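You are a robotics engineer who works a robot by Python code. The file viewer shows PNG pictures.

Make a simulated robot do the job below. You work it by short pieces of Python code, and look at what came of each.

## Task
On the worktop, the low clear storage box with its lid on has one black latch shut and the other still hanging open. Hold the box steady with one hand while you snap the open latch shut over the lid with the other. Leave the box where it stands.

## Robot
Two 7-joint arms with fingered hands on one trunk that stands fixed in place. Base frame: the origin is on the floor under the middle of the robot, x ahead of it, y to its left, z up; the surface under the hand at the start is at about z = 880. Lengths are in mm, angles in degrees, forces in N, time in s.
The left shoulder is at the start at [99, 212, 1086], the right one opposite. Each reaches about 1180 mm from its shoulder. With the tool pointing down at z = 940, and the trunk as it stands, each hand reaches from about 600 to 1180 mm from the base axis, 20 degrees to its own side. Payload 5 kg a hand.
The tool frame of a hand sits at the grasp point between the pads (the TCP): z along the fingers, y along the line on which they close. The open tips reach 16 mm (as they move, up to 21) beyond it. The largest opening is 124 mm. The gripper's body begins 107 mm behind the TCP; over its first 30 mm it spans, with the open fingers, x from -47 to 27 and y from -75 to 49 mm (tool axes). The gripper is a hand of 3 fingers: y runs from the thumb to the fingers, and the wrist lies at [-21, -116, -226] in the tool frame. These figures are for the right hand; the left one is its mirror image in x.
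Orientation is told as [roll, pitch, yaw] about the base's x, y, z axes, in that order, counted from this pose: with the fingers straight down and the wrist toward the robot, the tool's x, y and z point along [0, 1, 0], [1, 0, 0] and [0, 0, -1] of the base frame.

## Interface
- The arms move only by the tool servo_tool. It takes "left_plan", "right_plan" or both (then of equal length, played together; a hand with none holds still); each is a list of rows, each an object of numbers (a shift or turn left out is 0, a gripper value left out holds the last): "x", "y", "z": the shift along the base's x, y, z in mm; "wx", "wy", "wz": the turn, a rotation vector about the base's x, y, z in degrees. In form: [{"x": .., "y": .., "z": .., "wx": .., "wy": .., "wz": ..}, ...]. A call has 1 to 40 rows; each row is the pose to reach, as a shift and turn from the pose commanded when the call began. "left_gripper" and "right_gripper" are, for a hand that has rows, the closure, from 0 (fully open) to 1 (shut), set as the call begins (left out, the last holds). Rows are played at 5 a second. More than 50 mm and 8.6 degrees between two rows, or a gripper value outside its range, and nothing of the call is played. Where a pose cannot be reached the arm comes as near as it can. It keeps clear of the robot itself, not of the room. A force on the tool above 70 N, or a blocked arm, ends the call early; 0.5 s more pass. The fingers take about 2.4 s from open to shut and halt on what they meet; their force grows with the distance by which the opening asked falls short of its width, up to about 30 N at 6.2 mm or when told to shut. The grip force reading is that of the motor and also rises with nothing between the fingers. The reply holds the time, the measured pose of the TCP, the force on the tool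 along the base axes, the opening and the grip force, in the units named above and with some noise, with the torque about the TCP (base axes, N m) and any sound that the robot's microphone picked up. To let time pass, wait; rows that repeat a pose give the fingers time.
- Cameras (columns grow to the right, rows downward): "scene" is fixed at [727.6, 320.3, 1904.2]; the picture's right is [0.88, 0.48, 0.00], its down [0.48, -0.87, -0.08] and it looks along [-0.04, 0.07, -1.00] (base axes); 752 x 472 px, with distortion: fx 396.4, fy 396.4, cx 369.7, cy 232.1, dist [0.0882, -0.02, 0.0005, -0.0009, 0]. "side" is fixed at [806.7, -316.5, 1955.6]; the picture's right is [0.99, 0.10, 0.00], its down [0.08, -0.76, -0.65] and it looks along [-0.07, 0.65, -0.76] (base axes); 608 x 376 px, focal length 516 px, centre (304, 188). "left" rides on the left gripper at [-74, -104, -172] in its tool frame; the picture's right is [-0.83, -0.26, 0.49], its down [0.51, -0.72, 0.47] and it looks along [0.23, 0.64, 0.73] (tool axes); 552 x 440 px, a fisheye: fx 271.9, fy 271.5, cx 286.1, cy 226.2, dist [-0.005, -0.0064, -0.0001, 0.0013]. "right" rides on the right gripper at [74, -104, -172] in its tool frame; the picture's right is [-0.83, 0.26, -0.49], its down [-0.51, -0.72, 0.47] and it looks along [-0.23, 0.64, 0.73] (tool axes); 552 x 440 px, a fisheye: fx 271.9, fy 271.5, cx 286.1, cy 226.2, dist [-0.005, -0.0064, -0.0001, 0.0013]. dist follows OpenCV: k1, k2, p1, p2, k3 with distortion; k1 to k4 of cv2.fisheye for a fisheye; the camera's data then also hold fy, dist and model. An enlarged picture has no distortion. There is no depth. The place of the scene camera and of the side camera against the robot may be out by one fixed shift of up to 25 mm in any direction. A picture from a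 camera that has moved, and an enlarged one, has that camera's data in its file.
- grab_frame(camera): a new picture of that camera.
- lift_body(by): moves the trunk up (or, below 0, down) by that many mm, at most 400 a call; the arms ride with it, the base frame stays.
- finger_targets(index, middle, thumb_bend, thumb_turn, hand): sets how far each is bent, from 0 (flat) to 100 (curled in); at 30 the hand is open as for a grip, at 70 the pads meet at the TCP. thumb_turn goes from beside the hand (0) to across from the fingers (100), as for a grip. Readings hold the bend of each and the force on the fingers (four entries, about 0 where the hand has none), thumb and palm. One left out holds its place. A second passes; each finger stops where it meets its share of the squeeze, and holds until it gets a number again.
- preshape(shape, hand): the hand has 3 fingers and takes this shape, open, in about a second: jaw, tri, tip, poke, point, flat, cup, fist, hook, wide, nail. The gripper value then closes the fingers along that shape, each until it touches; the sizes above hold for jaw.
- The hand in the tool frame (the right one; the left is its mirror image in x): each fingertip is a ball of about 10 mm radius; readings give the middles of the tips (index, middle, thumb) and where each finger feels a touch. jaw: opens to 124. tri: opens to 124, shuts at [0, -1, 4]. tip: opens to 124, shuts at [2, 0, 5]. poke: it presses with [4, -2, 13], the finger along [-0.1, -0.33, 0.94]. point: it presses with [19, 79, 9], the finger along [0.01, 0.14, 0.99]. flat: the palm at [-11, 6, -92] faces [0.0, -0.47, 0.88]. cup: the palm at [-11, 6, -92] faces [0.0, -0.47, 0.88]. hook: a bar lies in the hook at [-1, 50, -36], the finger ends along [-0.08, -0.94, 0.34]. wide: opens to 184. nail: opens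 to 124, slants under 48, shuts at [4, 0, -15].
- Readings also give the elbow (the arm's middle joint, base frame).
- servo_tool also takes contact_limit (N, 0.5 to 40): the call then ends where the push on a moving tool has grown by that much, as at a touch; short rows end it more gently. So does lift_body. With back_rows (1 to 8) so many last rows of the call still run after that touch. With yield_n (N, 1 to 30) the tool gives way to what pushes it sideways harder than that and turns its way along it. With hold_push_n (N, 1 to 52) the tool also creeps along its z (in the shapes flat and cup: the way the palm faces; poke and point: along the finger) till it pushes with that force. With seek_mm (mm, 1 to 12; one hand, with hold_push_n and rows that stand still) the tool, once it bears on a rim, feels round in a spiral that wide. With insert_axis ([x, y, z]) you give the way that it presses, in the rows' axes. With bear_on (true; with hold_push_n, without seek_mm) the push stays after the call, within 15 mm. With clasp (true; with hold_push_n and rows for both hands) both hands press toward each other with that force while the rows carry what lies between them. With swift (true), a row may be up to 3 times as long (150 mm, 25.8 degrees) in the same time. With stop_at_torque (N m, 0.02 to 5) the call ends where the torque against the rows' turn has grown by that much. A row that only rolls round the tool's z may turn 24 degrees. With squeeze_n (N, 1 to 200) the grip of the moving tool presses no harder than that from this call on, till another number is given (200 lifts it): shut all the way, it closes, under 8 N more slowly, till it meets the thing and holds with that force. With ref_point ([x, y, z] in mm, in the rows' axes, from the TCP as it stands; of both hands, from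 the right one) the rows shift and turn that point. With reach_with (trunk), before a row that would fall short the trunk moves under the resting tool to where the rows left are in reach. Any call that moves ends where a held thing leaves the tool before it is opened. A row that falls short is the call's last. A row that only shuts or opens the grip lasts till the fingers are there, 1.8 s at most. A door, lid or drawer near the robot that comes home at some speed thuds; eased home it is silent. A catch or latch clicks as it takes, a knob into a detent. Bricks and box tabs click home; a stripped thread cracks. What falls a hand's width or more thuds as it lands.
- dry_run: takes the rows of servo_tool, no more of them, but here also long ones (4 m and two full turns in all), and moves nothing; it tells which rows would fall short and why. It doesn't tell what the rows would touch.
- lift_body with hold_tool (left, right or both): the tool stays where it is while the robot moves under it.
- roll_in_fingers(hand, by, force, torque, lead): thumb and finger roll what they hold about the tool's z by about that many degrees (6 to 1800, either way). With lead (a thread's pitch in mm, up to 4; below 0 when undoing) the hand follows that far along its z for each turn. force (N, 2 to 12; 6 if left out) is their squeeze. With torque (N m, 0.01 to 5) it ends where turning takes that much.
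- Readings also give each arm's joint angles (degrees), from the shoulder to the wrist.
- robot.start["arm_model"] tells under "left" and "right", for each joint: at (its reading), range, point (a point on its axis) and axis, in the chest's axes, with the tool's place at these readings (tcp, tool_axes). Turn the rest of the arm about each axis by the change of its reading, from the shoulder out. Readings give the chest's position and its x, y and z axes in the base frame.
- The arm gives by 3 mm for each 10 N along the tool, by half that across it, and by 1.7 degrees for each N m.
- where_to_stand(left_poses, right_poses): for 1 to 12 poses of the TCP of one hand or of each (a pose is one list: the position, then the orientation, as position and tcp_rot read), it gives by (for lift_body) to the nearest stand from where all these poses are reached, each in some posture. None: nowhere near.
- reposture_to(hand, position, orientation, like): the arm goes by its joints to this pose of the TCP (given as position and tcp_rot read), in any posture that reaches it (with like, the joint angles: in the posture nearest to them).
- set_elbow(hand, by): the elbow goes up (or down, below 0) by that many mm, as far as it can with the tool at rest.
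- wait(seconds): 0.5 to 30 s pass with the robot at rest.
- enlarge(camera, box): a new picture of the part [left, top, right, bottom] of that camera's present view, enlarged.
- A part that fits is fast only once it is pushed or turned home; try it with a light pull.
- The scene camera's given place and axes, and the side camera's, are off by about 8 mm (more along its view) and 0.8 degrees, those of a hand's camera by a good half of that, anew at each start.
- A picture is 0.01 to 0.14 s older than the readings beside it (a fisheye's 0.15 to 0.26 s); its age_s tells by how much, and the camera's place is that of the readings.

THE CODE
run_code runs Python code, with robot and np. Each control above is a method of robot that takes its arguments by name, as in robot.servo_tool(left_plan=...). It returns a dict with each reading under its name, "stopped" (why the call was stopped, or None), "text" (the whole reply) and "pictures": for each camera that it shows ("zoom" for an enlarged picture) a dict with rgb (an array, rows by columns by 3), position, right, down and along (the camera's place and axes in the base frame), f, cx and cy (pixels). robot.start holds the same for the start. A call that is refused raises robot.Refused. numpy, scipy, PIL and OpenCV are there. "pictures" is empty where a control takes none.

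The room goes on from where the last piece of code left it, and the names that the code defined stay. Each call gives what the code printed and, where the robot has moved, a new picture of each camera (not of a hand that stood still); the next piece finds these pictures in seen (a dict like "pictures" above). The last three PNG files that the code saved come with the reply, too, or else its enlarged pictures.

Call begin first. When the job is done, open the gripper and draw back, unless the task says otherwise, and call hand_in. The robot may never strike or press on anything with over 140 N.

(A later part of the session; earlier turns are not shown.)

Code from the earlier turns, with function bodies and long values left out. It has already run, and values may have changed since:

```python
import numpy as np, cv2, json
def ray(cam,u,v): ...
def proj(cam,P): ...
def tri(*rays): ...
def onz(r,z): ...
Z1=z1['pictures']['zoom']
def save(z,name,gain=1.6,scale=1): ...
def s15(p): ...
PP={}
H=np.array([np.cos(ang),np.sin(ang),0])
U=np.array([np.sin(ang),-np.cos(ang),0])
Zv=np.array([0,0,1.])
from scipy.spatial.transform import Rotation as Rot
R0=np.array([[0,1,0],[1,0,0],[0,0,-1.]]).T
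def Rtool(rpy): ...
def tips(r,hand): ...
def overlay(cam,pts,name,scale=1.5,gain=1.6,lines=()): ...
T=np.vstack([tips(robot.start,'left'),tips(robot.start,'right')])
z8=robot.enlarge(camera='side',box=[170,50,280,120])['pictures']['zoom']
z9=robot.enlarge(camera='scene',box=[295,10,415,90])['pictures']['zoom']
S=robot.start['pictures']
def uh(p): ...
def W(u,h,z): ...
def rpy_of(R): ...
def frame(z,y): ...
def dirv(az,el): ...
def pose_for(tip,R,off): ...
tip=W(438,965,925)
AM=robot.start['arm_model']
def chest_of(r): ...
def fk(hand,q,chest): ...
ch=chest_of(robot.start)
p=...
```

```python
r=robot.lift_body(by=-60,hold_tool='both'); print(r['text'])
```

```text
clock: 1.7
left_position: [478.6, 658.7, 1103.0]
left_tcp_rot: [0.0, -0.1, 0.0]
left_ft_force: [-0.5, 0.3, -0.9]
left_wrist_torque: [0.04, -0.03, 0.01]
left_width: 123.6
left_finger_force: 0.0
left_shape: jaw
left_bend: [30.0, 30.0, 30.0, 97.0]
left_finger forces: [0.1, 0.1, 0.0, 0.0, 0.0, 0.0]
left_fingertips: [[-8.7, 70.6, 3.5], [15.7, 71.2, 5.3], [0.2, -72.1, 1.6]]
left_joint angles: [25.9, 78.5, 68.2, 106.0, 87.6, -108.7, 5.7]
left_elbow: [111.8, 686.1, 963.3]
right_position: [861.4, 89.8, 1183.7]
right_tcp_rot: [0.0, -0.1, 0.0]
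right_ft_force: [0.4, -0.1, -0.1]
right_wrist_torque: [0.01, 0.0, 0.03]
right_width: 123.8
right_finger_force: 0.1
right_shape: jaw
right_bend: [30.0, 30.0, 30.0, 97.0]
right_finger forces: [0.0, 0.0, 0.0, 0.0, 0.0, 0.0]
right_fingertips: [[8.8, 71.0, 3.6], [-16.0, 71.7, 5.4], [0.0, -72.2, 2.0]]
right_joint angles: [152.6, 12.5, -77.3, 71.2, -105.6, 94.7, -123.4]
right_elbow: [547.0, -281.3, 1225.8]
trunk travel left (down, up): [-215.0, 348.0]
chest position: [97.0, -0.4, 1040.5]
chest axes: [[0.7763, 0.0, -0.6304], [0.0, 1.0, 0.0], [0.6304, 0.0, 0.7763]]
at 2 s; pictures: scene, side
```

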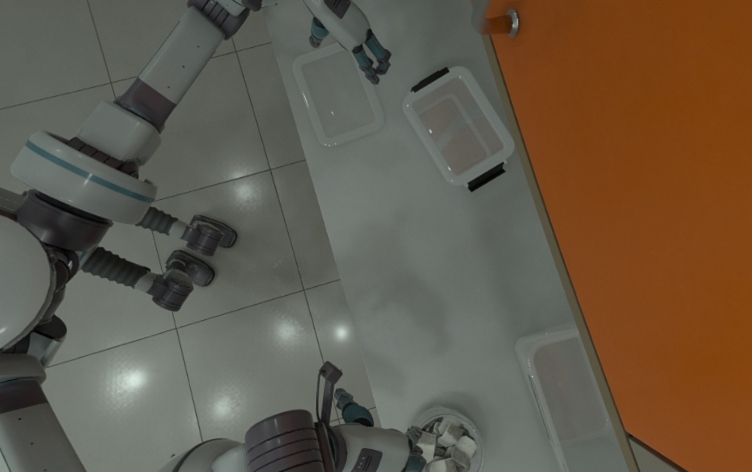

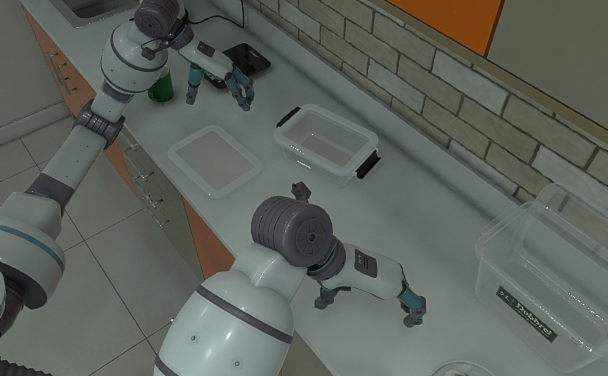

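```python
from scipy.optimize import least_squares
last=r
def chest_at(by):  # rough, relative to the start
    t=-by/57.7; a=np.radians(36.16+2.92*t)
    return np.array([83.8+13.2*t,0,1098.2+by]), np.array([[np.cos(a),0,-np.sin(a)],[0,1,0],[np.sin(a),0,np.cos(a)]]).T
def rodr(a,th):
    K=np.array([[0,-a[2],a[1]],[a[2],0,-a[0]],[-a[1],a[0],0]]); return np.eye(3)+np.sin(th)*K+(1-np.cos(th))*K@K
_M={h:(np.array(AM[h]['point']),np.array(AM[h]['axis'])/np.linalg.norm(AM[h]['axis'],axis=1)[:,None],np.array(AM[h]['at']),np.array(AM[h]['tcp']),np.array(AM[h]['tool_axes']).T,np.array(AM[h]['range'])) for h in AM}
def fk(hand,q,chest):
    Pp,A,at,tc,ta,_=_M[hand]; c,C=chest; Rm=C.copy(); t=c.copy(); pts=np.zeros((7,3)); axs=np.zeros((7,3))
    dq=np.radians(np.array(q)-at)
    for i in range(7):
        pts[i]=Rm@Pp[i]+t; axs[i]=Rm@A[i]
        Ri=rodr(A[i],dq[i]); t=Rm@(Pp[i]-Ri@Pp[i])+t; Rm=Rm@Ri
    return Rm@tc+t, Rm@ta, pts, axs
def ik(hand,p,R,chest,q0,margin=2,reg=0.02):
    rg=_M[hand][5]; lo=rg[:,0]+margin; hi=rg[:,1]-margin; q0=np.clip(q0,lo+.01,hi-.01)
    def f(q):
        P,Rt,_,_=fk(hand,q,chest)
        return np.r_[P-p,200*Rot.from_matrix(Rt@R.T).as_rotvec(),reg*(q-q0)]
    def J(q):
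        P,Rt,pts,axs=fk(hand,q,chest); k=np.pi/180
        return np.vstack([np.cross(axs,P-pts).T*k,200*axs.T*k,reg*np.eye(7)])
    s=least_squares(f,q0,J,bounds=(lo,hi),max_nfev=60)
    return s.x, np.linalg.norm(s.fun[:6])
def Rr(az,el,roll):
    z=dirv(az,el); y=np.cross(z,Zv); y/=np.linalg.norm(y); x=np.cross(y,z)
    y2=y*np.cos(np.radians(roll))-x*np.sin(np.radians(roll))
    return frame(z,y2)
import time;t0=time.time()
for by in (-60,-140,-200,-260):
  c=chest_at(by)
  for az in (90,105,120):
    for el,roll in ((-30,0),(-20,15)):
        R=Rr(az,el,roll); out=[]
        for tp in (W(433,955,918),W(436,955,967)):
            best=None
            for q0 in ([110,-20,-80,40,-100,30,-30],[110,-20,-80,40,0,30,-30],[110,-20,-80,40,90,-30,100],[110,-20,-80,40,0,-30,0]):
                q,e=ik('right',tp-R@[19,79,0],R,c,np.array(q0,float),margin=1)
                if best is None or e<best[1]-0.3: best=(q,e)
            out.append(best)
        pts=fk('right',out[0][0],c)[2]
        print(by,az,el,roll,[round(o[1],1) for o in out],out[0][0].round(),pts[3].round(),pts[5].round())
print(time.time()-t0)
```

```text
-60 90 -30 0 [np.float64(0.0), np.float64(0.0)] [ 131.  -17.  -96.   65. -142.   36.  -44.] [ 561.  -39. 1034.] [661. 391. 996.]
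-60 90 -20 15 [np.float64(0.0), np.float64(0.0)] [ 128.  -17.  -91.   64. -140.   39.  -33.] [ 558.  -34. 1016.] [ 657.  398. 1006.]
-60 105 -30 0 [np.float64(0.0), np.float64(0.0)] [ 133.  -14. -100.   61. -112.   19.  -76.] [ 569.  -64. 1050.] [723. 348. 996.]
-60 105 -20 15 [np.float64(0.0), np.float64(0.0)] [ 129.  -14.  -92.   61. -111.   25.  -66.] [ 569.  -63. 1022.] [ 718.  354. 1006.]
-60 120 -30 0 [np.float64(0.0), np.float64(0.0)] [ 116.  -16.  -68.   49.  -89.   38. -139.] [553. -44. 934.] [795. 322. 996.]
-60 120 -20 15 [np.float64(0.0), np.float64(0.0)] [ 117.  -16.  -69.   50.  -89.   40. -119.] [554. -44. 940.] [ 788.  327. 1006.]
-140 90 -30 0 [np.float64(0.0), np.float64(0.0)] [ 141.  -16.  -93.   68. -135.   40.  -47.] [ 576.  -44. 1005.] [661. 391. 996.]
-140 90 -20 15 [np.float64(0.0), np.float64(0.0)] [ 138.  -17.  -88.   67. -134.   42.  -35.] [575. -37. 986.] [ 657.  398. 1006.]
-140 105 -30 0 [np.float64(0.0), np.float64(0.0)] [ 139.  -12.  -92.   64. -110.   26.  -79.] [587. -74. 993.] [723. 348. 996.]
-140 105 -20 15 [np.float64(0.0), np.float64(0.0)] [ 137.  -13.  -87.   64. -110.   31.  -66.] [587. -69. 975.] [ 718.  354. 1006.]
-140 120 -30 0 [np.float64(0.0), np.float64(0.0)] [ 126.  -15.  -68.   54.  -91.   41. -131.] [581. -53. 897.] [795. 322. 996.]
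-140 120 -20 15 [np.float64(0.0), np.float64(0.0)] [ 126.  -16.  -68.   54.  -91.   42. -112.] [581. -51. 903.] [ 788.  327. 1006.]
-200 90 -30 0 [np.float64(0.0), np.float64(0.0)] [ 148.  -16.  -90.   68. -130.   43.  -50.] [583. -45. 978.] [661. 391. 996.]
-200 90 -20 15 [np.float64(0.0), np.float64(0.0)] [ 146.  -17.  -85.   67. -129.   45.  -37.] [583. -37. 962.] [ 657.  398. 1006.]
-200 105 -30 0 [np.float64(0.0), np.float64(0.0)] [ 145.  -12.  -86.   65. -109.   32.  -82.] [598. -75. 952.] [723. 348. 996.]
-200 105 -20 15 [np.float64(0.0), np.float64(0.0)] [ 143.  -13.  -82.   65. -108.   36.  -67.] [598. -67. 940.] [ 718.  354. 1006.]
-200 120 -30 0 [np.float64(0.0), np.float64(0.0)] [ 133.  -15.  -66.   55.  -91.   43. -126.] [596. -54. 871.] [795. 322. 996.]
-200 120 -20 15 [np.float64(0.0), np.float64(0.0)] [ 133.  -16.  -66.   55.  -91.   45. -108.] [595. -51. 876.] [ 788.  327. 1006.]
-260 90 -30 0 [np.float64(0.0), np.float64(0.0)] [ 155.  -16.  -85.   68. -126.   46.  -54.] [589. -43. 944.] [661. 391. 996.]
-260 90 -20 15 [np.float64(0.0), np.float64(0.0)] [ 153.  -18.  -82.   66. -124.   48.  -40.] [587. -34. 936.] [ 657.  398. 1006.]
-260 105 -30 0 [np.float64(0.0), np.float64(0.0)] [ 148.  -13.  -78.   65. -109.   39.  -85.] [608. -69. 899.] [723. 348. 996.]
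-260 105 -20 15 [np.float64(0.0), np.float64(0.0)] [ 149.  -14.  -78.   64. -106.   40.  -69.] [605. -63. 905.] [ 718.  354. 1006.]
-260 120 -30 0 [np.float64(0.0), np.float64(0.0)] [ 140.  -16.  -64.   55.  -91.   46. -123.] [607. -50. 845.] [795. 322. 996.]
-260 120 -20 15 [np.float64(0.0), np.float64(0.0)] [ 141.  -16.  -64.   55.  -91.   48. -105.] [606. -46. 850.] [ 788.  327. 1006.]
7.9646687507629395
at 2 s; pictures: none, as the robot has not moved
```

```python
def cur(hand,r=None):
    r=r or last
    return np.array(r[hand+'_position'],float), Rtool(r[hand+'_tcp_rot'])
def row(p0,R0_,p,R):
    w=Rot.from_matrix(R@R0_.T).as_rotvec(degrees=True); d=p-p0
    return dict(x=float(d[0]),y=float(d[1]),z=float(d[2]),wx=float(w[0]),wy=float(w[1]),wz=float(w[2]))
def path(hand,wps,step=30,astep=6,start=None):
    p0,Rs=start or cur(hand); rows=[]; pa,Ra=p0,Rs
    for pb,Rb in wps:
        pb=np.array(pb,float); w=Rot.from_matrix(Rb@Ra.T).as_rotvec()
        n=max(1,int(np.ceil(max(np.linalg.norm(pb-pa)/step,np.degrees(np.linalg.norm(w))/astep))))
        for i in range(1,n+1):
            t=i/n; rows.append(row(p0,Rs,pa+(pb-pa)*t,Rot.from_rotvec(w*t).as_matrix()@Ra))
        pa,Ra=pb,Rb
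    return rows
for az,el,roll in ((90,-30,0),(105,-30,0),(105,-20,15),(120,-20,15)):
    R=Rr(az,el,roll); off=R@[19,79,0]
    rows=path('right',[(W(480,900,1080)-off,R),(W(433,955,918)-off,R)],step=45,astep=8)
    d=robot.dry_run(right_plan=rows); print(az,el,roll,len(rows),d['text'])
```

```text
90 -30 0 15 every row is in reach
right fingertips at the last pose, as now bent (base frame): [[847.0, 605.0, 907.0], [848.0, 593.0, 885.0], [704.0, 598.0, 900.0]]
105 -30 0 14 every row is in reach
right fingertips at the last pose, as now bent (base frame): [[848.0, 603.0, 907.0], [852.0, 592.0, 885.0], [712.0, 560.0, 900.0]]
105 -20 15 14 every row is in reach
right fingertips at the last pose, as now bent (base frame): [[845.0, 605.0, 909.0], [842.0, 596.0, 886.0], [707.0, 576.0, 937.0]]
120 -20 15 14 every row is in reach
right fingertips at the last pose, as now bent (base frame): [[846.0, 602.0, 909.0], [845.0, 593.0, 886.0], [720.0, 539.0, 937.0]]
at 2 s; pictures: scene, side
```

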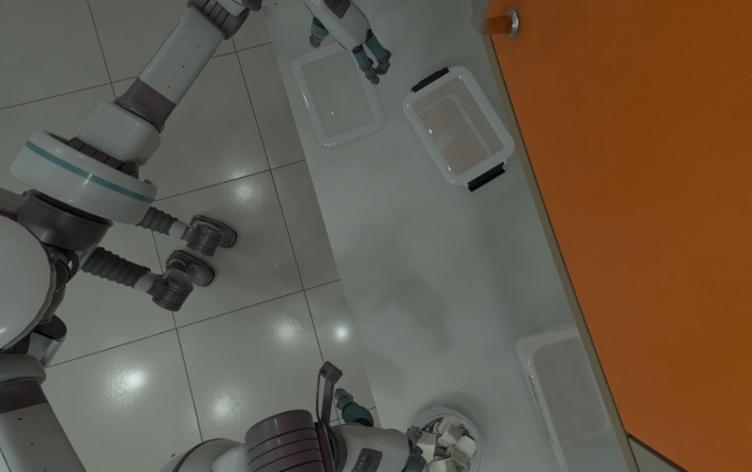

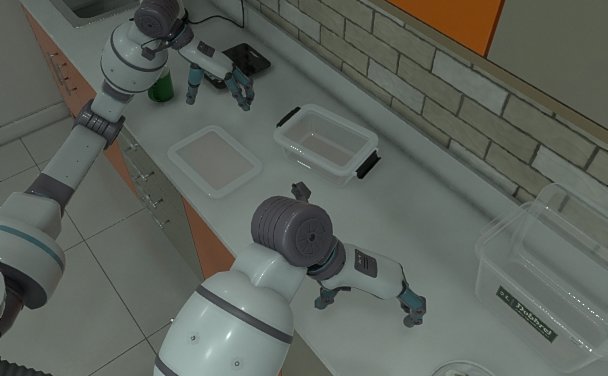

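```python
for az,el,roll,h in ((115,-22,20,975),(120,-22,20,975),(125,-22,20,975),(130,-22,20,965),(120,-22,20,988),(115,-22,30,975)):
    R=Rr(az,el,roll); off=R@[19,79,0]
    rows=path('right',[(W(480,900,1080)-off,R),(W(470,h,918)-off,R),(W(430,h,918)-off,R),(W(450,h,950)-off,R),(W(430,h,970)-off,R)],step=45,astep=8)
    d=robot.dry_run(right_plan=rows); print(az,el,roll,h,len(rows),d['text'].split('\n')[0], (W(430,h,918)-off+R@[-21,-116,-226]).round())
last=robot.preshape(shape='point',hand='right'); print(last['text'])
z=robot.enlarge(camera='side',box=[305,235,455,345])['pictures']['zoom']; overlay(z,tips(last,'right'),'a.png')
```

```text
115 -22 20 975 17 every row is in reach [ 769.  362. 1030.]
120 -22 20 975 17 every row is in reach [ 792.  354. 1030.]
125 -22 20 975 17 every row is in reach [ 816.  349. 1030.]
130 -22 20 965 17 right hand would fall short: row 14, 16 (row 14: joint 2 at its end (1 is at the shoulder); short by 15.0 mm and 0.0 degrees; another posture of the arm reaches the last pose; with reach_with the robot looks for a place from which the rows are in reach) [ 835.  337. 1030.]
120 -22 20 988 18 right hand would fall short: row 17 (row 17: joint 2 at its end (1 is at the shoulder); short by 6.0 mm and 0.0 degrees; another posture of the arm reaches the last pose; with reach_with the robot looks for a place from which the rows are in reach) [ 799.  366. 1030.]
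115 -22 30 975 17 every row is in reach [ 771.  376. 1061.]
clock: 3.3
left_position: [478.9, 658.7, 1102.8]
left_tcp_rot: [0.0, 0.0, 0.0]
left_ft_force: [-0.3, 0.8, 0.5]
left_wrist_torque: [0.02, 0.02, 0.02]
left_width: 123.6
left_finger_force: 0.0
left_shape: jaw
left_bend: [30.0, 30.0, 30.0, 97.0]
left_finger forces: [0.0, 0.0, 0.0, 0.0, 0.0, 0.0]
left_fingertips: [[-8.7, 70.6, 3.5], [15.7, 71.2, 5.3], [0.2, -72.1, 1.6]]
left_joint angles: [25.9, 78.5, 68.2, 106.0, 87.6, -108.8, 5.7]
left_elbow: [111.8, 686.1, 963.3]
right_position: [860.8, 88.4, 1182.1]
right_tcp_rot: [0.0, 0.0, 0.0]
right_ft_force: [-0.5, -0.5, -0.6]
right_wrist_torque: [0.02, -0.02, 0.03]
right_width: 0.0
right_finger_force: 0.0
right_shape: point
right_bend: [26.0, 98.0, 100.0, 66.0]
right_finger forces: [0.0, 0.1, 0.0, 0.0, 0.0, 0.0]
right_fingertips: [[19.3, 80.1, -1.0], [-13.4, -8.1, -65.4], [24.5, 39.4, -33.7]]
right_joint angles: [152.6, 12.5, -77.3, 71.3, -105.6, 94.7, -123.4]
right_elbow: [545.7, -282.1, 1224.7]
trunk travel left (down, up): [-215.0, 348.0]
chest position: [97.1, -0.4, 1040.4]
chest axes: [[0.7762, 0.0, -0.6305], [0.0, 1.0, 0.0], [0.6305, 0.0, 0.7762]]
at 3 s; pictures: scene, right, side, a.png
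```

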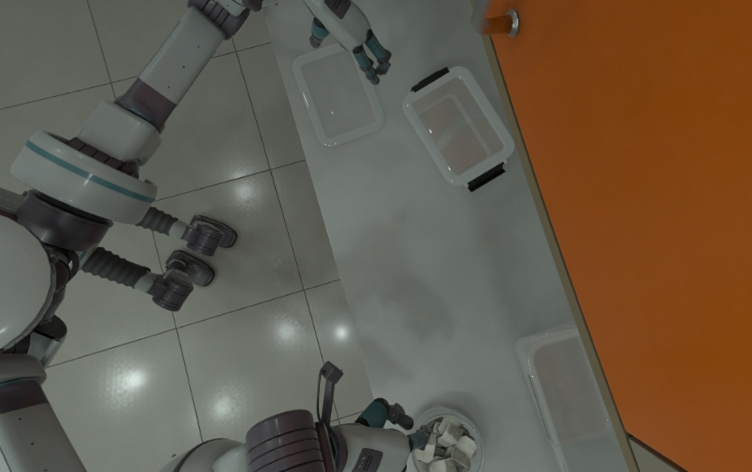

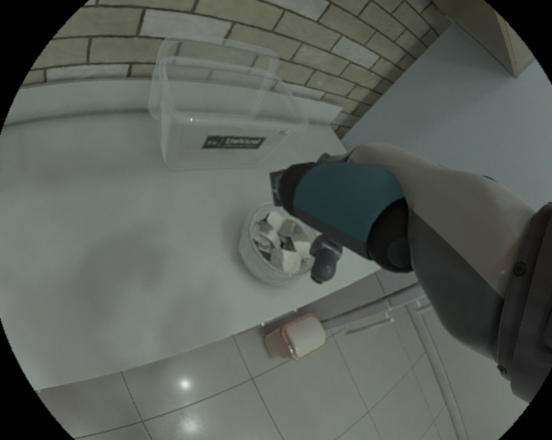

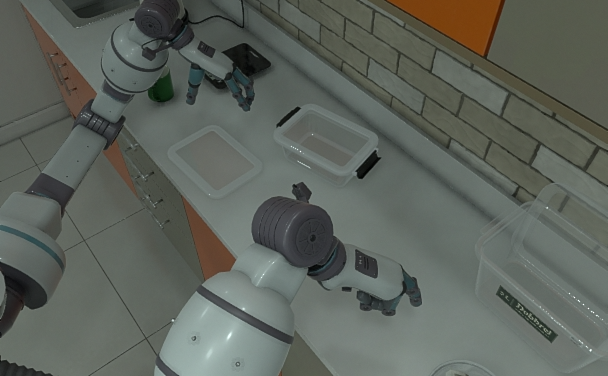

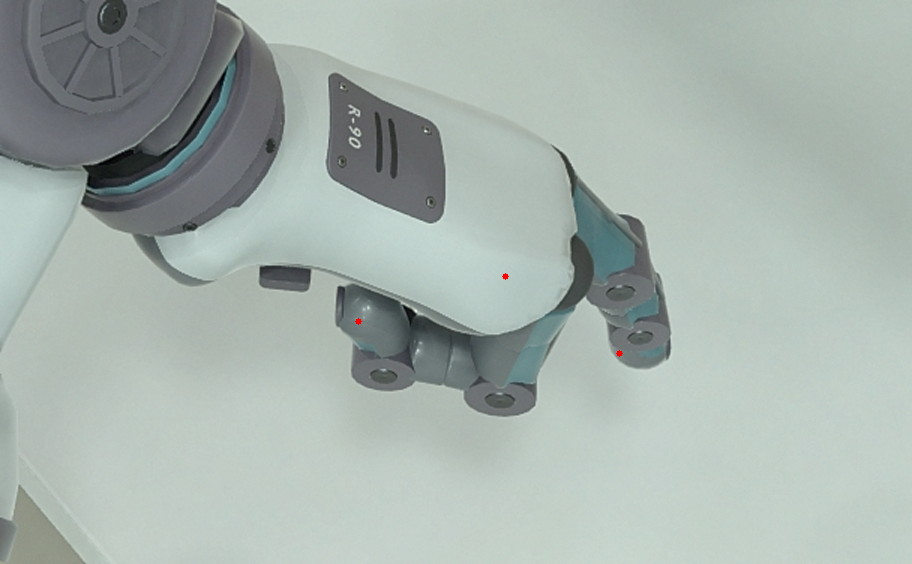

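```python
def brief(r,hands=('left','right')):
    print('t',r['clock'],'stopped',r['stopped'],'chest',r['chest position'])
    for h in hands:
        print(h,'pos',r[h+'_position'],'rot',r[h+'_tcp_rot'],'F(u,h,z)',uh(np.array(r[h+'_ft_force'])),'tq',r[h+'_wrist_torque'])
        print('   tips(u,h,z)',[uh(t).tolist() for t in tips(r,h)],'bend',r[h+'_bend'],'ff',r[h+'_finger forces'])
        print('   q',r[h+'_joint angles'],'elbow',r[h+'_elbow'])
    known=('clock','left_position','left_tcp_rot','left_ft_force','left_wrist_torque','left_width','left_finger_force','left_shape','left_bend','left_finger forces','left_fingertips','left_joint angles','left_elbow','trunk travel','chest')
    for l in r['text'].split('\n'):
        if not any(l.replace('right_','left_').startswith(k+':') or (k in('trunk travel','chest') and l.startswith(k)) for k in known): print('  >>',l)
last=robot.finger_targets(thumb_bend=30,thumb_turn=97,hand='right'); brief(last,['right'])
OFF=np.array(last['right_fingertips'][0]); print(last['right_fingertips'])
RR=Rr(120,-22,20)
rows=path('right',[(W(500,930,1070)-RR@OFF,RR)],step=22,astep=4)
print(len(rows),robot.dry_run(right_plan=rows)['text'])
```

```text
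t 4.6 stopped None chest [97.2, -0.4, 1040.4]
right pos [860.9, 88.3, 1182.0] rot [0.0, 0.0, 0.0] F(u,h,z) [ 0.5 -0.3  0.3] tq [0.02, 0.01, 0.02]
   tips(u,h,z) [[756.5, 566.6, 1182.5], [698.6, 494.0, 1250.9], [644.1, 487.6, 1177.2]] bend [28.0, 100.0, 36.0, 95.0] ff [0.1, 0.1, 0.0, 0.0, 0.1, 0.1]
   q [152.6, 12.5, -77.3, 71.3, -105.6, 94.7, -123.4] elbow [545.7, -282.1, 1224.7]
  >> left_mean force: [0.05, 0.17, -0.25]
  >> right_mean force: [-0.13, -0.03, -0.13]
[[19.2, 78.1, -0.5], [-14.2, -8.5, -68.9], [7.7, -58.8, 4.8]]
20 every row is in reach
right fingertips at the last pose, as now bent (base frame): [[901.0, 553.0, 1071.0], [853.0, 451.0, 1096.0], [777.0, 502.0, 1103.0]]
at 5 s; pictures: scene, right, side
```

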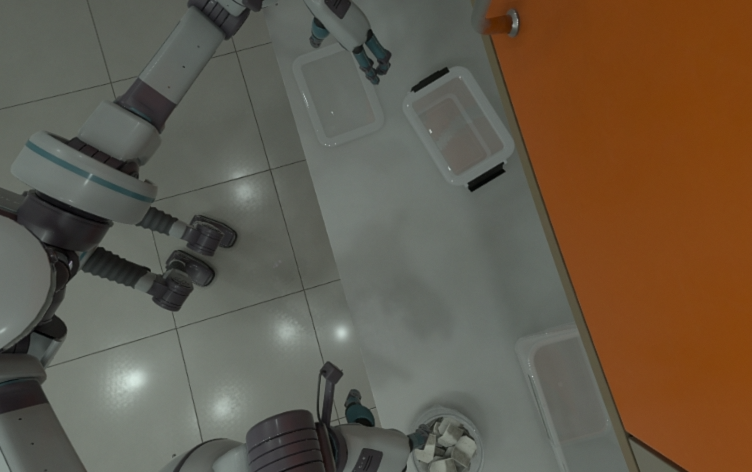

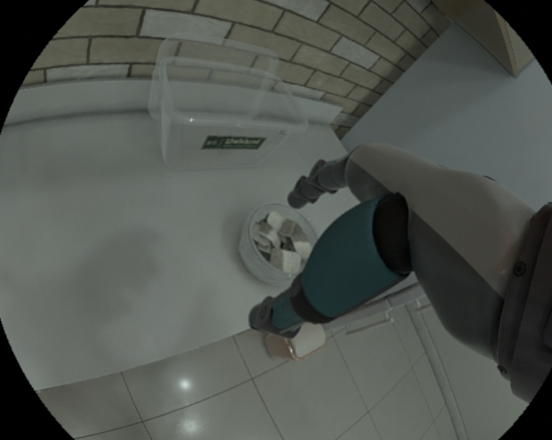

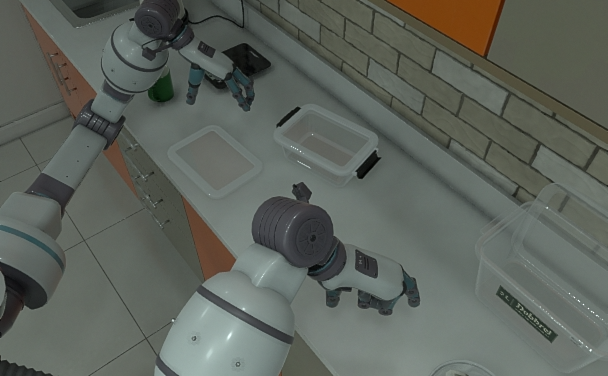

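```python
last=robot.servo_tool(right_plan=rows); brief(last)
print(last['right_fingertips'])
```

```text
t 9.2 stopped None chest [99.0, -0.4, 1035.9]
left pos [477.3, 659.5, 1103.6] rot [0.0, -0.1, 0.0] F(u,h,z) [-0.2 -0.5  0.7] tq [-0.01, 0.0, 0.03]
   tips(u,h,z) [[144.7, 838.3, 1100.2], [133.6, 860.9, 1098.0], [17.0, 774.0, 1101.9]] bend [30.0, 30.0, 30.0, 97.0] ff [0.1, 0.1, 0.1, 0.0, 0.0, 0.0]
   q [25.6, 79.0, 68.9, 105.8, 87.9, -108.9, 5.8] elbow [109.5, 687.3, 965.8]
right pos [827.9, 514.2, 1080.7] rot [66.6, 18.4, 22.1] F(u,h,z) [-0.2 -0.3  0.4] tq [0.02, -0.02, 0.03]
   tips(u,h,z) [[498.3, 929.2, 1073.0], [507.8, 816.8, 1097.0], [410.4, 810.3, 1107.9]] bend [28.0, 100.0, 22.0, 98.0] ff [0.1, 0.0, 0.0, 0.1, 0.0, 0.0]
   q [139.5, -13.9, -84.2, 42.1, -57.4, 44.7, -120.9] elbow [561.5, -61.4, 1109.1]
  >> right joints allow a turn about the tool's z of: [20.0, -40.0]
[[19.2, 78.1, -0.5], [-14.2, -8.5, -68.9], [5.7, -73.2, 2.2]]
at 9 s; pictures: scene, right, side
```

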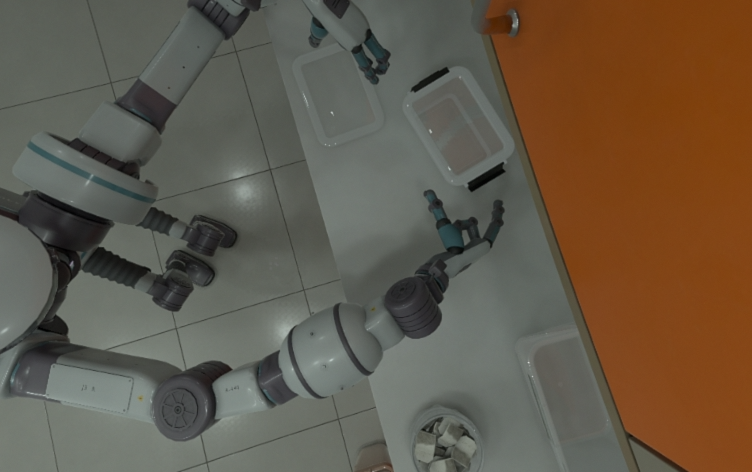

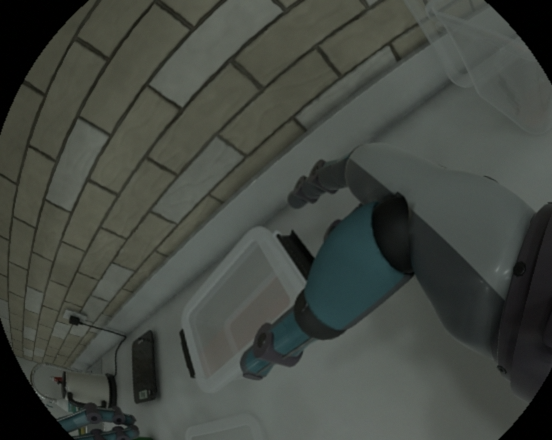

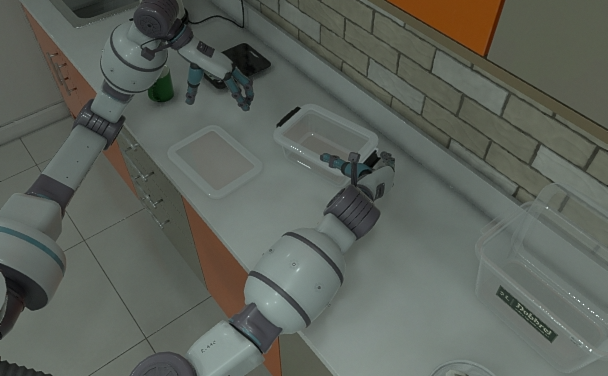

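```python
def zoom(cam,box): return robot.enlarge(camera=cam,box=[int(b) for b in box])['pictures']['zoom']
T=tips(last,'right')
za=zoom('scene',[415,160,535,260]); overlay(za,T,'a.png')
zb=zoom('side',[315,135,415,205]); overlay(zb,T,'b.png')
D=np.array([-4.5,-12.3,3.5])
zc=zoom('right',[245,175,345,295]); overlay(zc,np.vstack([T]+[PP[k][0]+D for k in ('tipB','elbowB(inner)','lugB','barrelB')]),'c.png',gain=2)
```

```text
at 9 s; pictures: a.png, b.png, c.png
```

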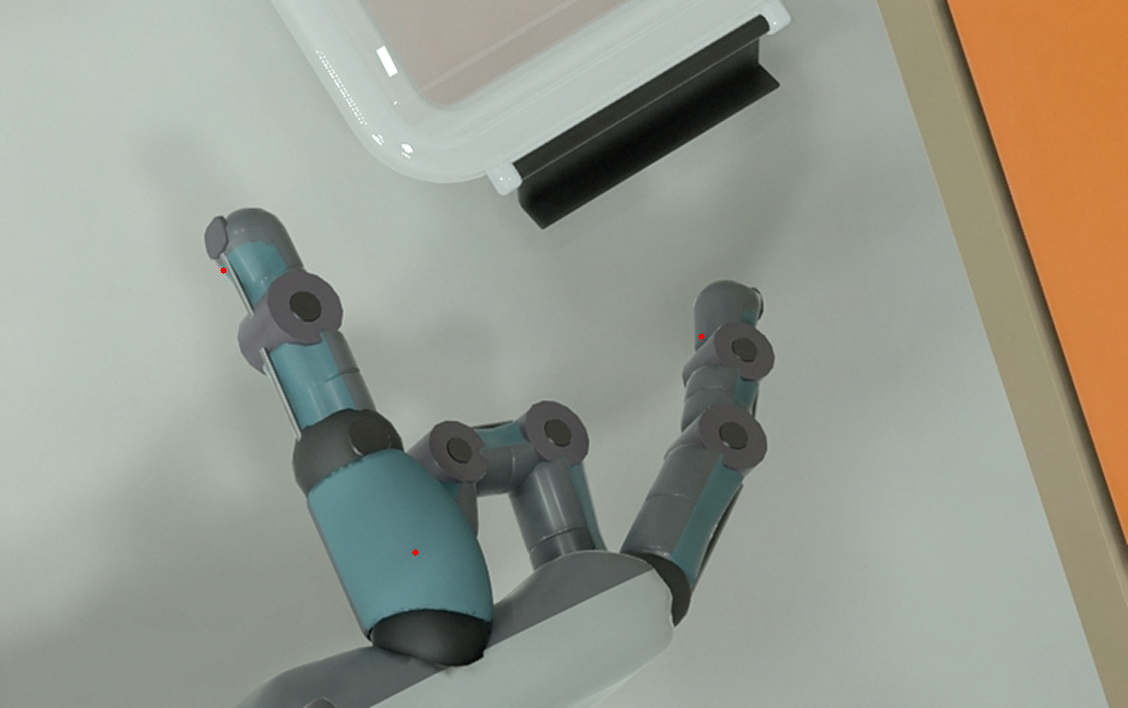

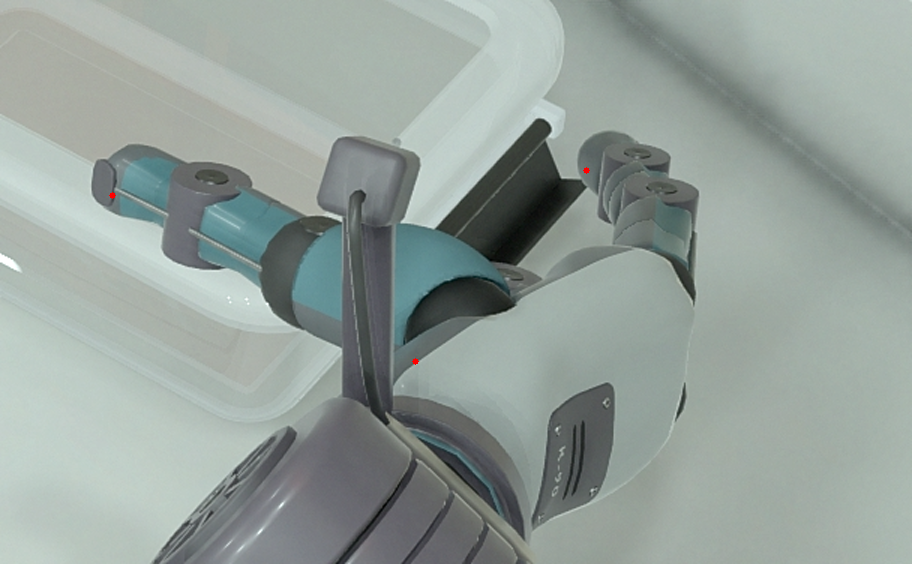

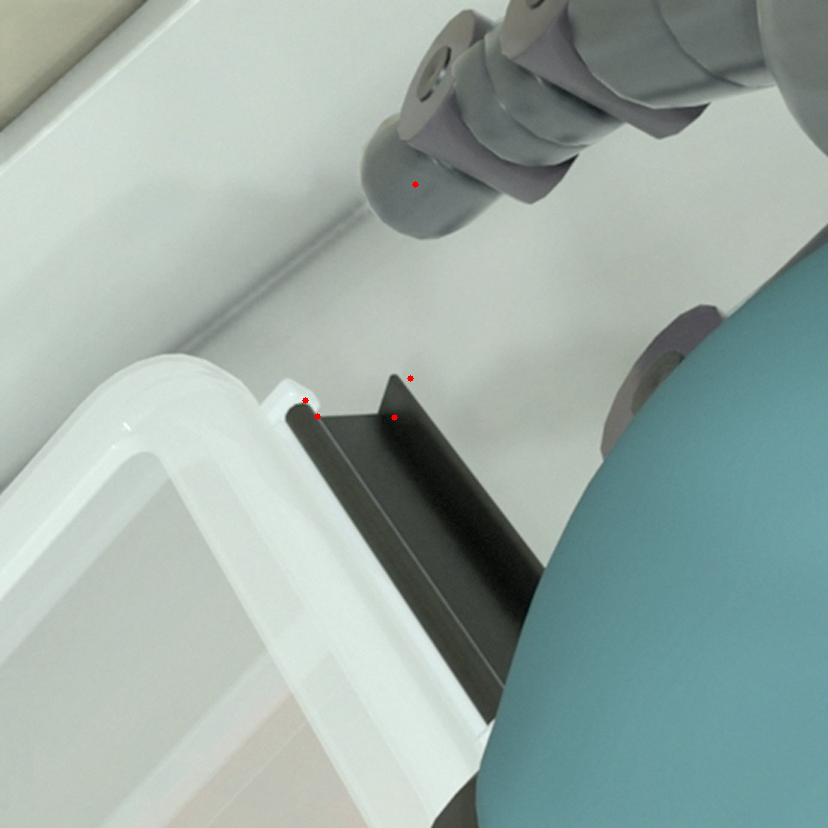

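```python
p=tri(ray(za,*s15((726,311))),ray(zb,*s15((607,159))));print(p,uh(T[0]-p[0]))
p=tri(ray(za,*s15((254,243))),ray(zb,*s15((138,180))));print(p,uh(T[2]-p[0]))
zc1=zc
def move(hand,wps,step=20,astep=4,**kw):
    global last
    rows=path(hand,wps,step,astep)
    last=robot.servo_tool(**{hand+'_plan':rows},**kw); brief(last,[hand]); return last
move('right',[(W(520,945,1060)-RR@OFF,RR),(W(520,945,960)-RR@OFF,RR)],step=15)
T=tips(last,'right')
zc2=zoom('right',[215,160,335,300]); overlay(zc2,np.vstack([T]+[PP[k][0]+D for k in ('tipB','elbowB(inner)','lugB','barrelB','tipA','elbowA','lugA','barrelA')]),'c.png',gain=2)
za=zoom('scene',[415,160,535,260]); overlay(za,T,'a.png')
zb=zoom('side',[335,145,435,215]); overlay(zb,T,'b.png')
```

```text
(array([ 905.3,  563.9, 1064.3]), [1.1, 1.1]) [  1.2 -14.4   8.7]
(array([ 768.7,  505.4, 1101.1]), [1.0, 1.0]) [  1.7 -13.9   6.8]
t 11.5 stopped None chest [98.1, 0.9, 1035.5]
right pos [855.8, 517.8, 967.1] rot [67.0, 18.6, 22.5] F(u,h,z) [ 0.1  0.2 -0.2] tq [-0.05, 0.03, 0.0]
   tips(u,h,z) [[520.2, 946.6, 959.1], [530.4, 834.2, 982.9], [433.2, 827.3, 994.6]] bend [28.0, 100.0, 22.0, 98.0] ff [0.0, 0.0, 0.1, 0.0, 0.0, 0.1]
   q [130.3, -16.0, -83.4, 37.3, -58.9, 42.3, -129.5] elbow [564.8, -44.9, 1033.4]
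  >> right joints allow a turn about the tool's z of: [20.0, -30.0]
at 12 s; pictures: scene, right, side, c.png, a.png, b.png
```

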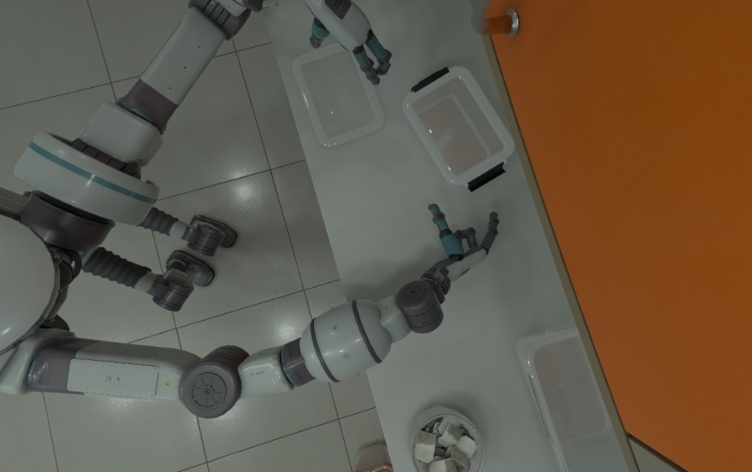

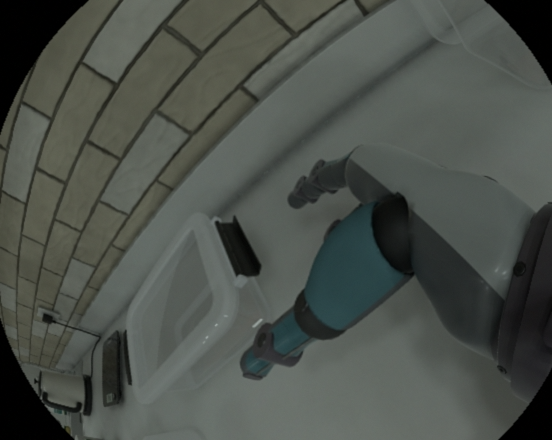

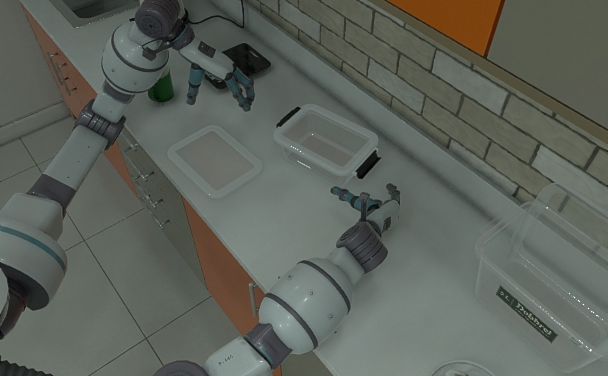

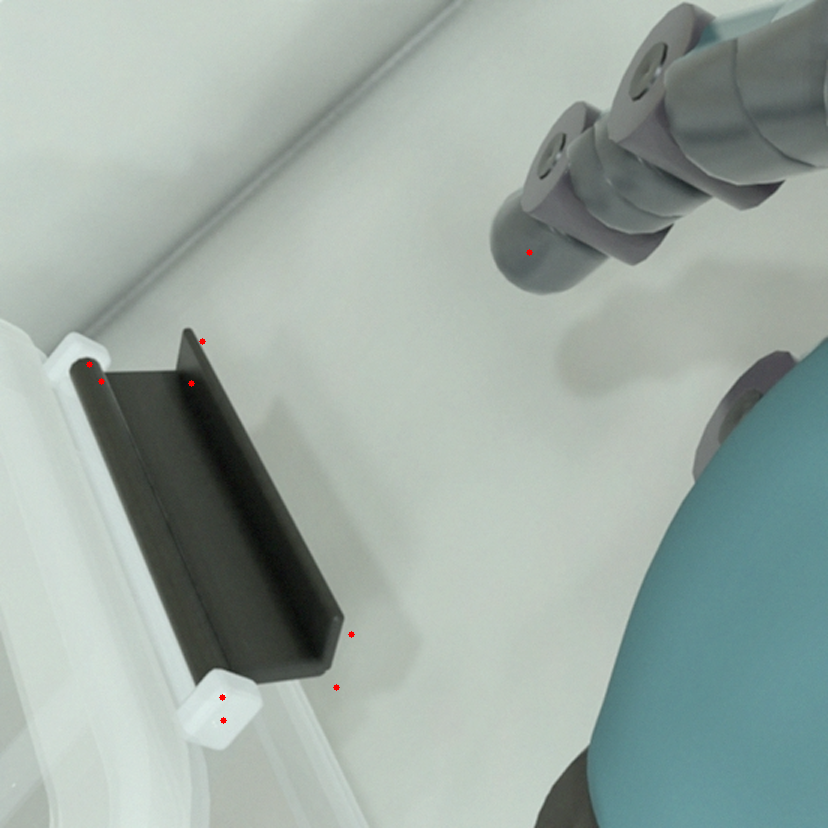

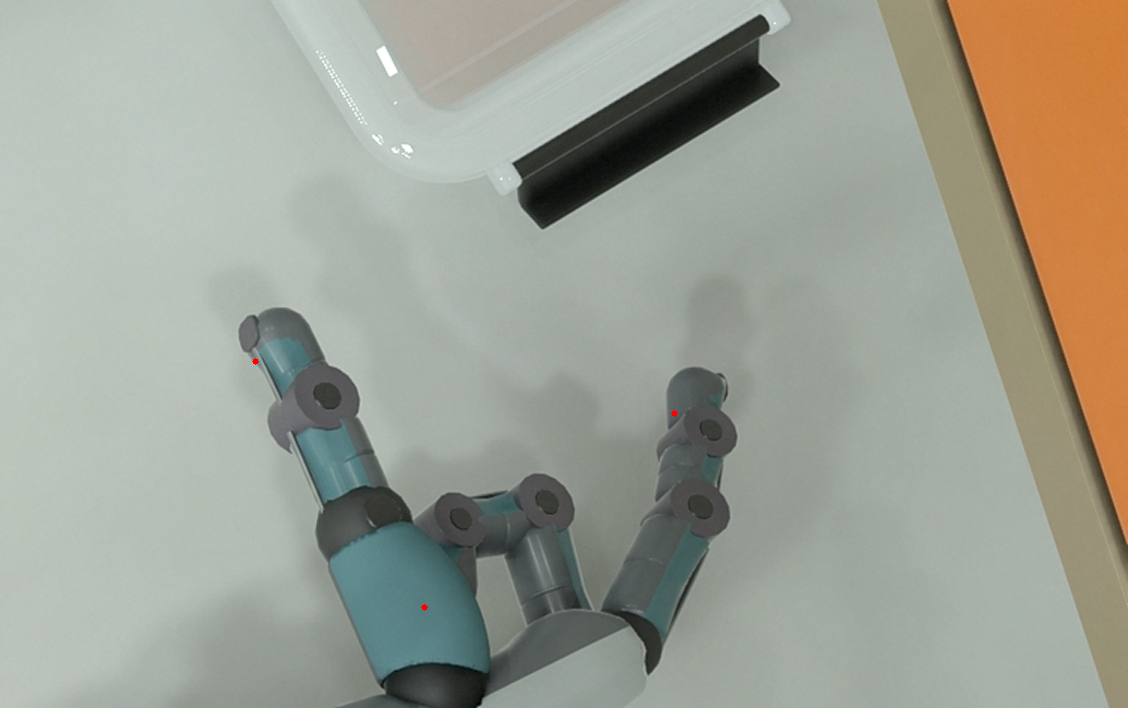

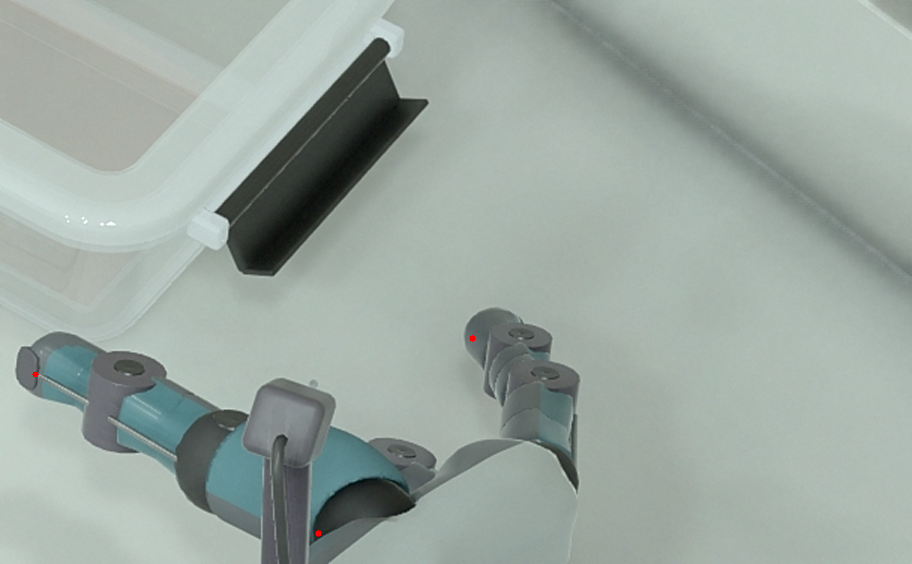

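```python
p=tri(ray(za,*s15((695,393))),ray(zb,*s15((491,334))));print(p,uh(T[0]-p[0])); D1=T[0]-p[0]
p=tri(ray(za,*s15((283,337))),ray(zb,*s15((58,363))));print(p,uh(T[2]-p[0])); D2=T[2]-p[0]
D=(D1+D2)/2
for k,(p,e) in PP.items(): print(k,uh(p+D))
p=tri(ray(zc1,*s15((394,376))),ray(zc2,*s15((187,330))));print('tipB handcam',uh(p[0]),p[1])
p=tri(ray(zc1,*s15((299,415))),ray(zc2,*s15((86,370))));print('barrelB handcam',uh(p[0]),p[1])
for nm,a,b in (('idx DIP',(710,429),(521,333)),('idx PIP',(701,506),(545,372)),('mid DIP',(460,518),(402,451))):
    p=tri(ray(za,*s15(a)),ray(zb,*s15(b)));print(nm,uh(p[0]+D-T[0]),p[1])
print('mid PIP',uh(onz(ray(za,*s15((548,501))),960)+D-T[0]))
# corrected hand cam (align fingertip)
def fixcam(cam,px,P):
    c=dict(cam); o,d=ray(cam,*px); t=(P-o)/np.linalg.norm(P-o)
    w=np.cross(d,t); Rc=Rot.from_rotvec(w).as_matrix()
    for k in('right','down','along'): c[k]=Rc@cam[k]
    print('corr deg',np.degrees(np.linalg.norm(w))); return c
zc2f=fixcam(zc2,s15((540,244)),T[0])
overlay(zc2f,np.vstack([T]+[PP[k][0]+D for k in ('tipB','elbowB(inner)','lugB','barrelB','tipA','elbowA','lugA','barrelA')]),'c.png',gain=2)
def Rl(az,tilt):
    f=dirv(az,0); t=np.radians(tilt)
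    return frame(f*np.sin(t)-Zv*np.cos(t), f*np.cos(t)+Zv*np.sin(t))
for az in (60,50,40):
    R=Rl(az,32)
    rows=path('left',[(W(260,930,1080),R),(W(260,940,945),R)],step=30,astep=5)
    print(az,len(rows),robot.dry_run(left_plan=rows)['text'])
    q,e=ik('left',W(260,940,945),R,chest_of(last),np.array(last['left_joint angles'])); print(q.round(),e,fk('left',q,chest_of(last))[2][3:6].round())
```

```text
(array([933.5, 567.6, 946.6]), [1.0, 1.0]) [  0.6 -14.4  12.5]
(array([797.3, 509.1, 984.3]), [0.7, 0.7]) [  1.6 -14.5  10.3]
tipA [445.2 937.1 944.9]
tipB [ 445.1 1036.3  942.9]
elbowA [434.  936.6 938.7]
elbowB(inner) [ 434.9 1036.2  937.9]
lugA [425.7 927.8 963.3]
lugB [ 425.4 1041.7  958.5]
barrelB [ 424.5 1038.2  955.4]
barrelA [424.7 935.6 959.6]
stipA [171.5 936.8 982. ]
stipB [ 171.  1035.3  981. ]
selbA [157.3 937.3 981. ]
selbB [ 157.4 1035.   980.8]
ribA [155.2 957.9 982.1]
ribB [ 154.7 1013.8  981. ]
tipB handcam [ 445.1 1040.2  937.9] [1.0, 1.0]
barrelB handcam [ 423.6 1043.7  949.2] [1.2, 1.2]
idx DIP [12.8 -7.2 14.5] [1.4, 1.4]
idx PIP [ 31.7 -28.6  29.3] [1.1, 1.1]
mid DIP [  3.9 -92.   31.5] [13.5, 13.5]
mid PIP [  4.4 -67.3  12.3]
corr deg 0.5141786094358609
60 19 every row is in reach
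left fingertips at the last pose, as now bent (base frame): [[738.0, 729.0, 980.0], [717.0, 743.0, 980.0], [669.0, 628.0, 906.0]]
[ -3.  94.  47. 117.  26. -91.  87.] 0.018800683830131268 [[ 170.  688. 1049.]
 [ 310.  650. 1059.]
 [ 571.  503. 1075.]]
50 17 every row is in reach
left fingertips at the last pose, as now bent (base frame): [[746.0, 722.0, 980.0], [728.0, 739.0, 980.0], [661.0, 634.0, 906.0]]
[  5.  87.  43. 118.  25. -81.  77.] 0.019764825869140593 [[ 136.  692. 1009.]
 [ 277.  661. 1031.]
 [ 542.  527. 1075.]]
40 16 every row is in reach
left fingertips at the last pose, as now bent (base frame): [[753.0, 713.0, 980.0], [738.0, 733.0, 980.0], [653.0, 641.0, 906.0]]
[ 22.  78.  33. 118.  27. -73.  61.] 0.01974993963297989 [[ 118.  684.  935.]
 [ 256.  666.  978.]
 [ 518.  557. 1075.]]
at 12 s; pictures: scene, side, c.png
```

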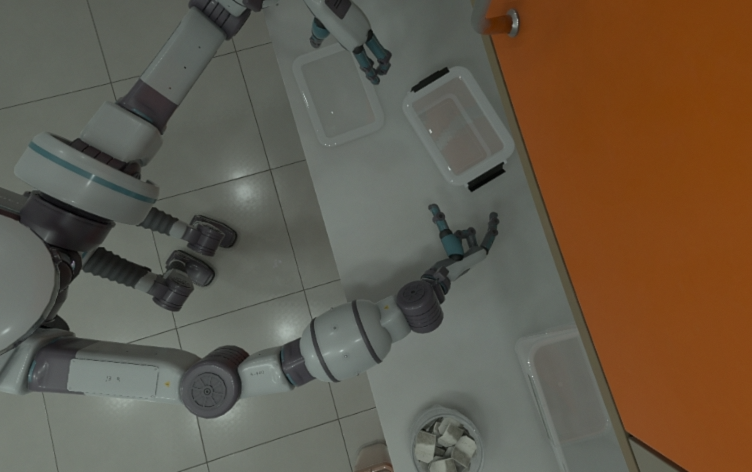

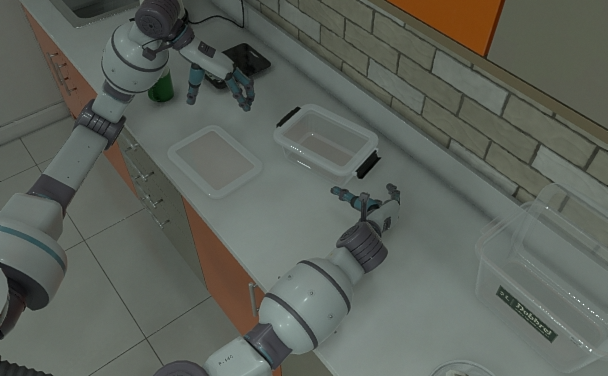

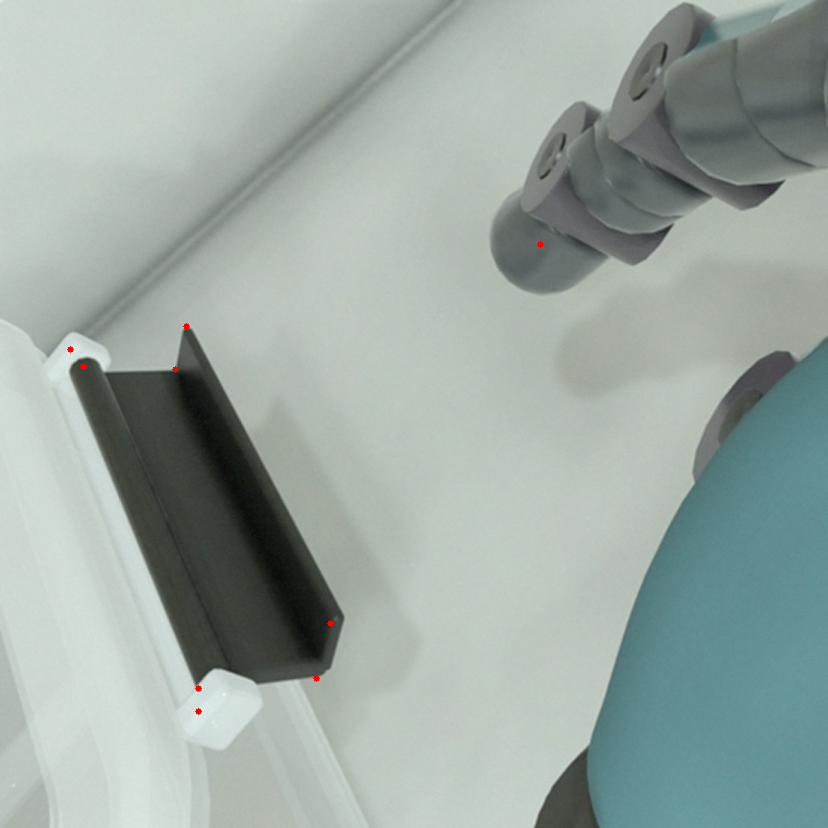

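```python
RL=Rl(58,32)
move('left',[(W(258,915,1075),RL)],step=16,astep=3)
brief(last,['right'])
```

```text
t 16.4 stopped None chest [98.1, 1.0, 1035.4]
left pos [685.7, 658.1, 1075.3] rot [0.1, -32.0, 57.9] F(u,h,z) [-0.1  0.  -0.4] tq [0.01, -0.02, -0.02]
   tips(u,h,z) [[270.6, 975.6, 1109.7], [245.6, 979.0, 1108.9], [257.9, 853.9, 1035.7]] bend [30.0, 30.0, 30.0, 97.0] ff [0.0, 0.0, 0.0, 0.1, 0.0, 0.0]
   q [11.8, 96.8, 47.3, 116.3, 34.8, -95.3, 76.3] elbow [172.8, 685.4, 1086.9]
  >> left joints allow a turn about the tool's z of: [240.0, -90.0]
t 16.4 stopped None chest [98.1, 1.0, 1035.4]
right pos [855.8, 518.2, 966.8] rot [66.9, 18.6, 22.5] F(u,h,z) [0.  0.4 0.5] tq [-0.01, 0.0, 0.03]
   tips(u,h,z) [[520.0, 947.0, 958.8], [530.2, 834.6, 982.8], [433.0, 827.6, 994.3]] bend [28.0, 100.0, 22.0, 98.0] ff [0.1, 0.0, 0.0, 0.0, 0.0, 0.1]
   q [130.3, -16.0, -83.4, 37.2, -58.9, 42.3, -129.5] elbow [559.9, -44.5, 1033.2]
  >> left joints allow a turn about the tool's z of: [240.0, -90.0]
at 16 s; pictures: scene, left, side
```

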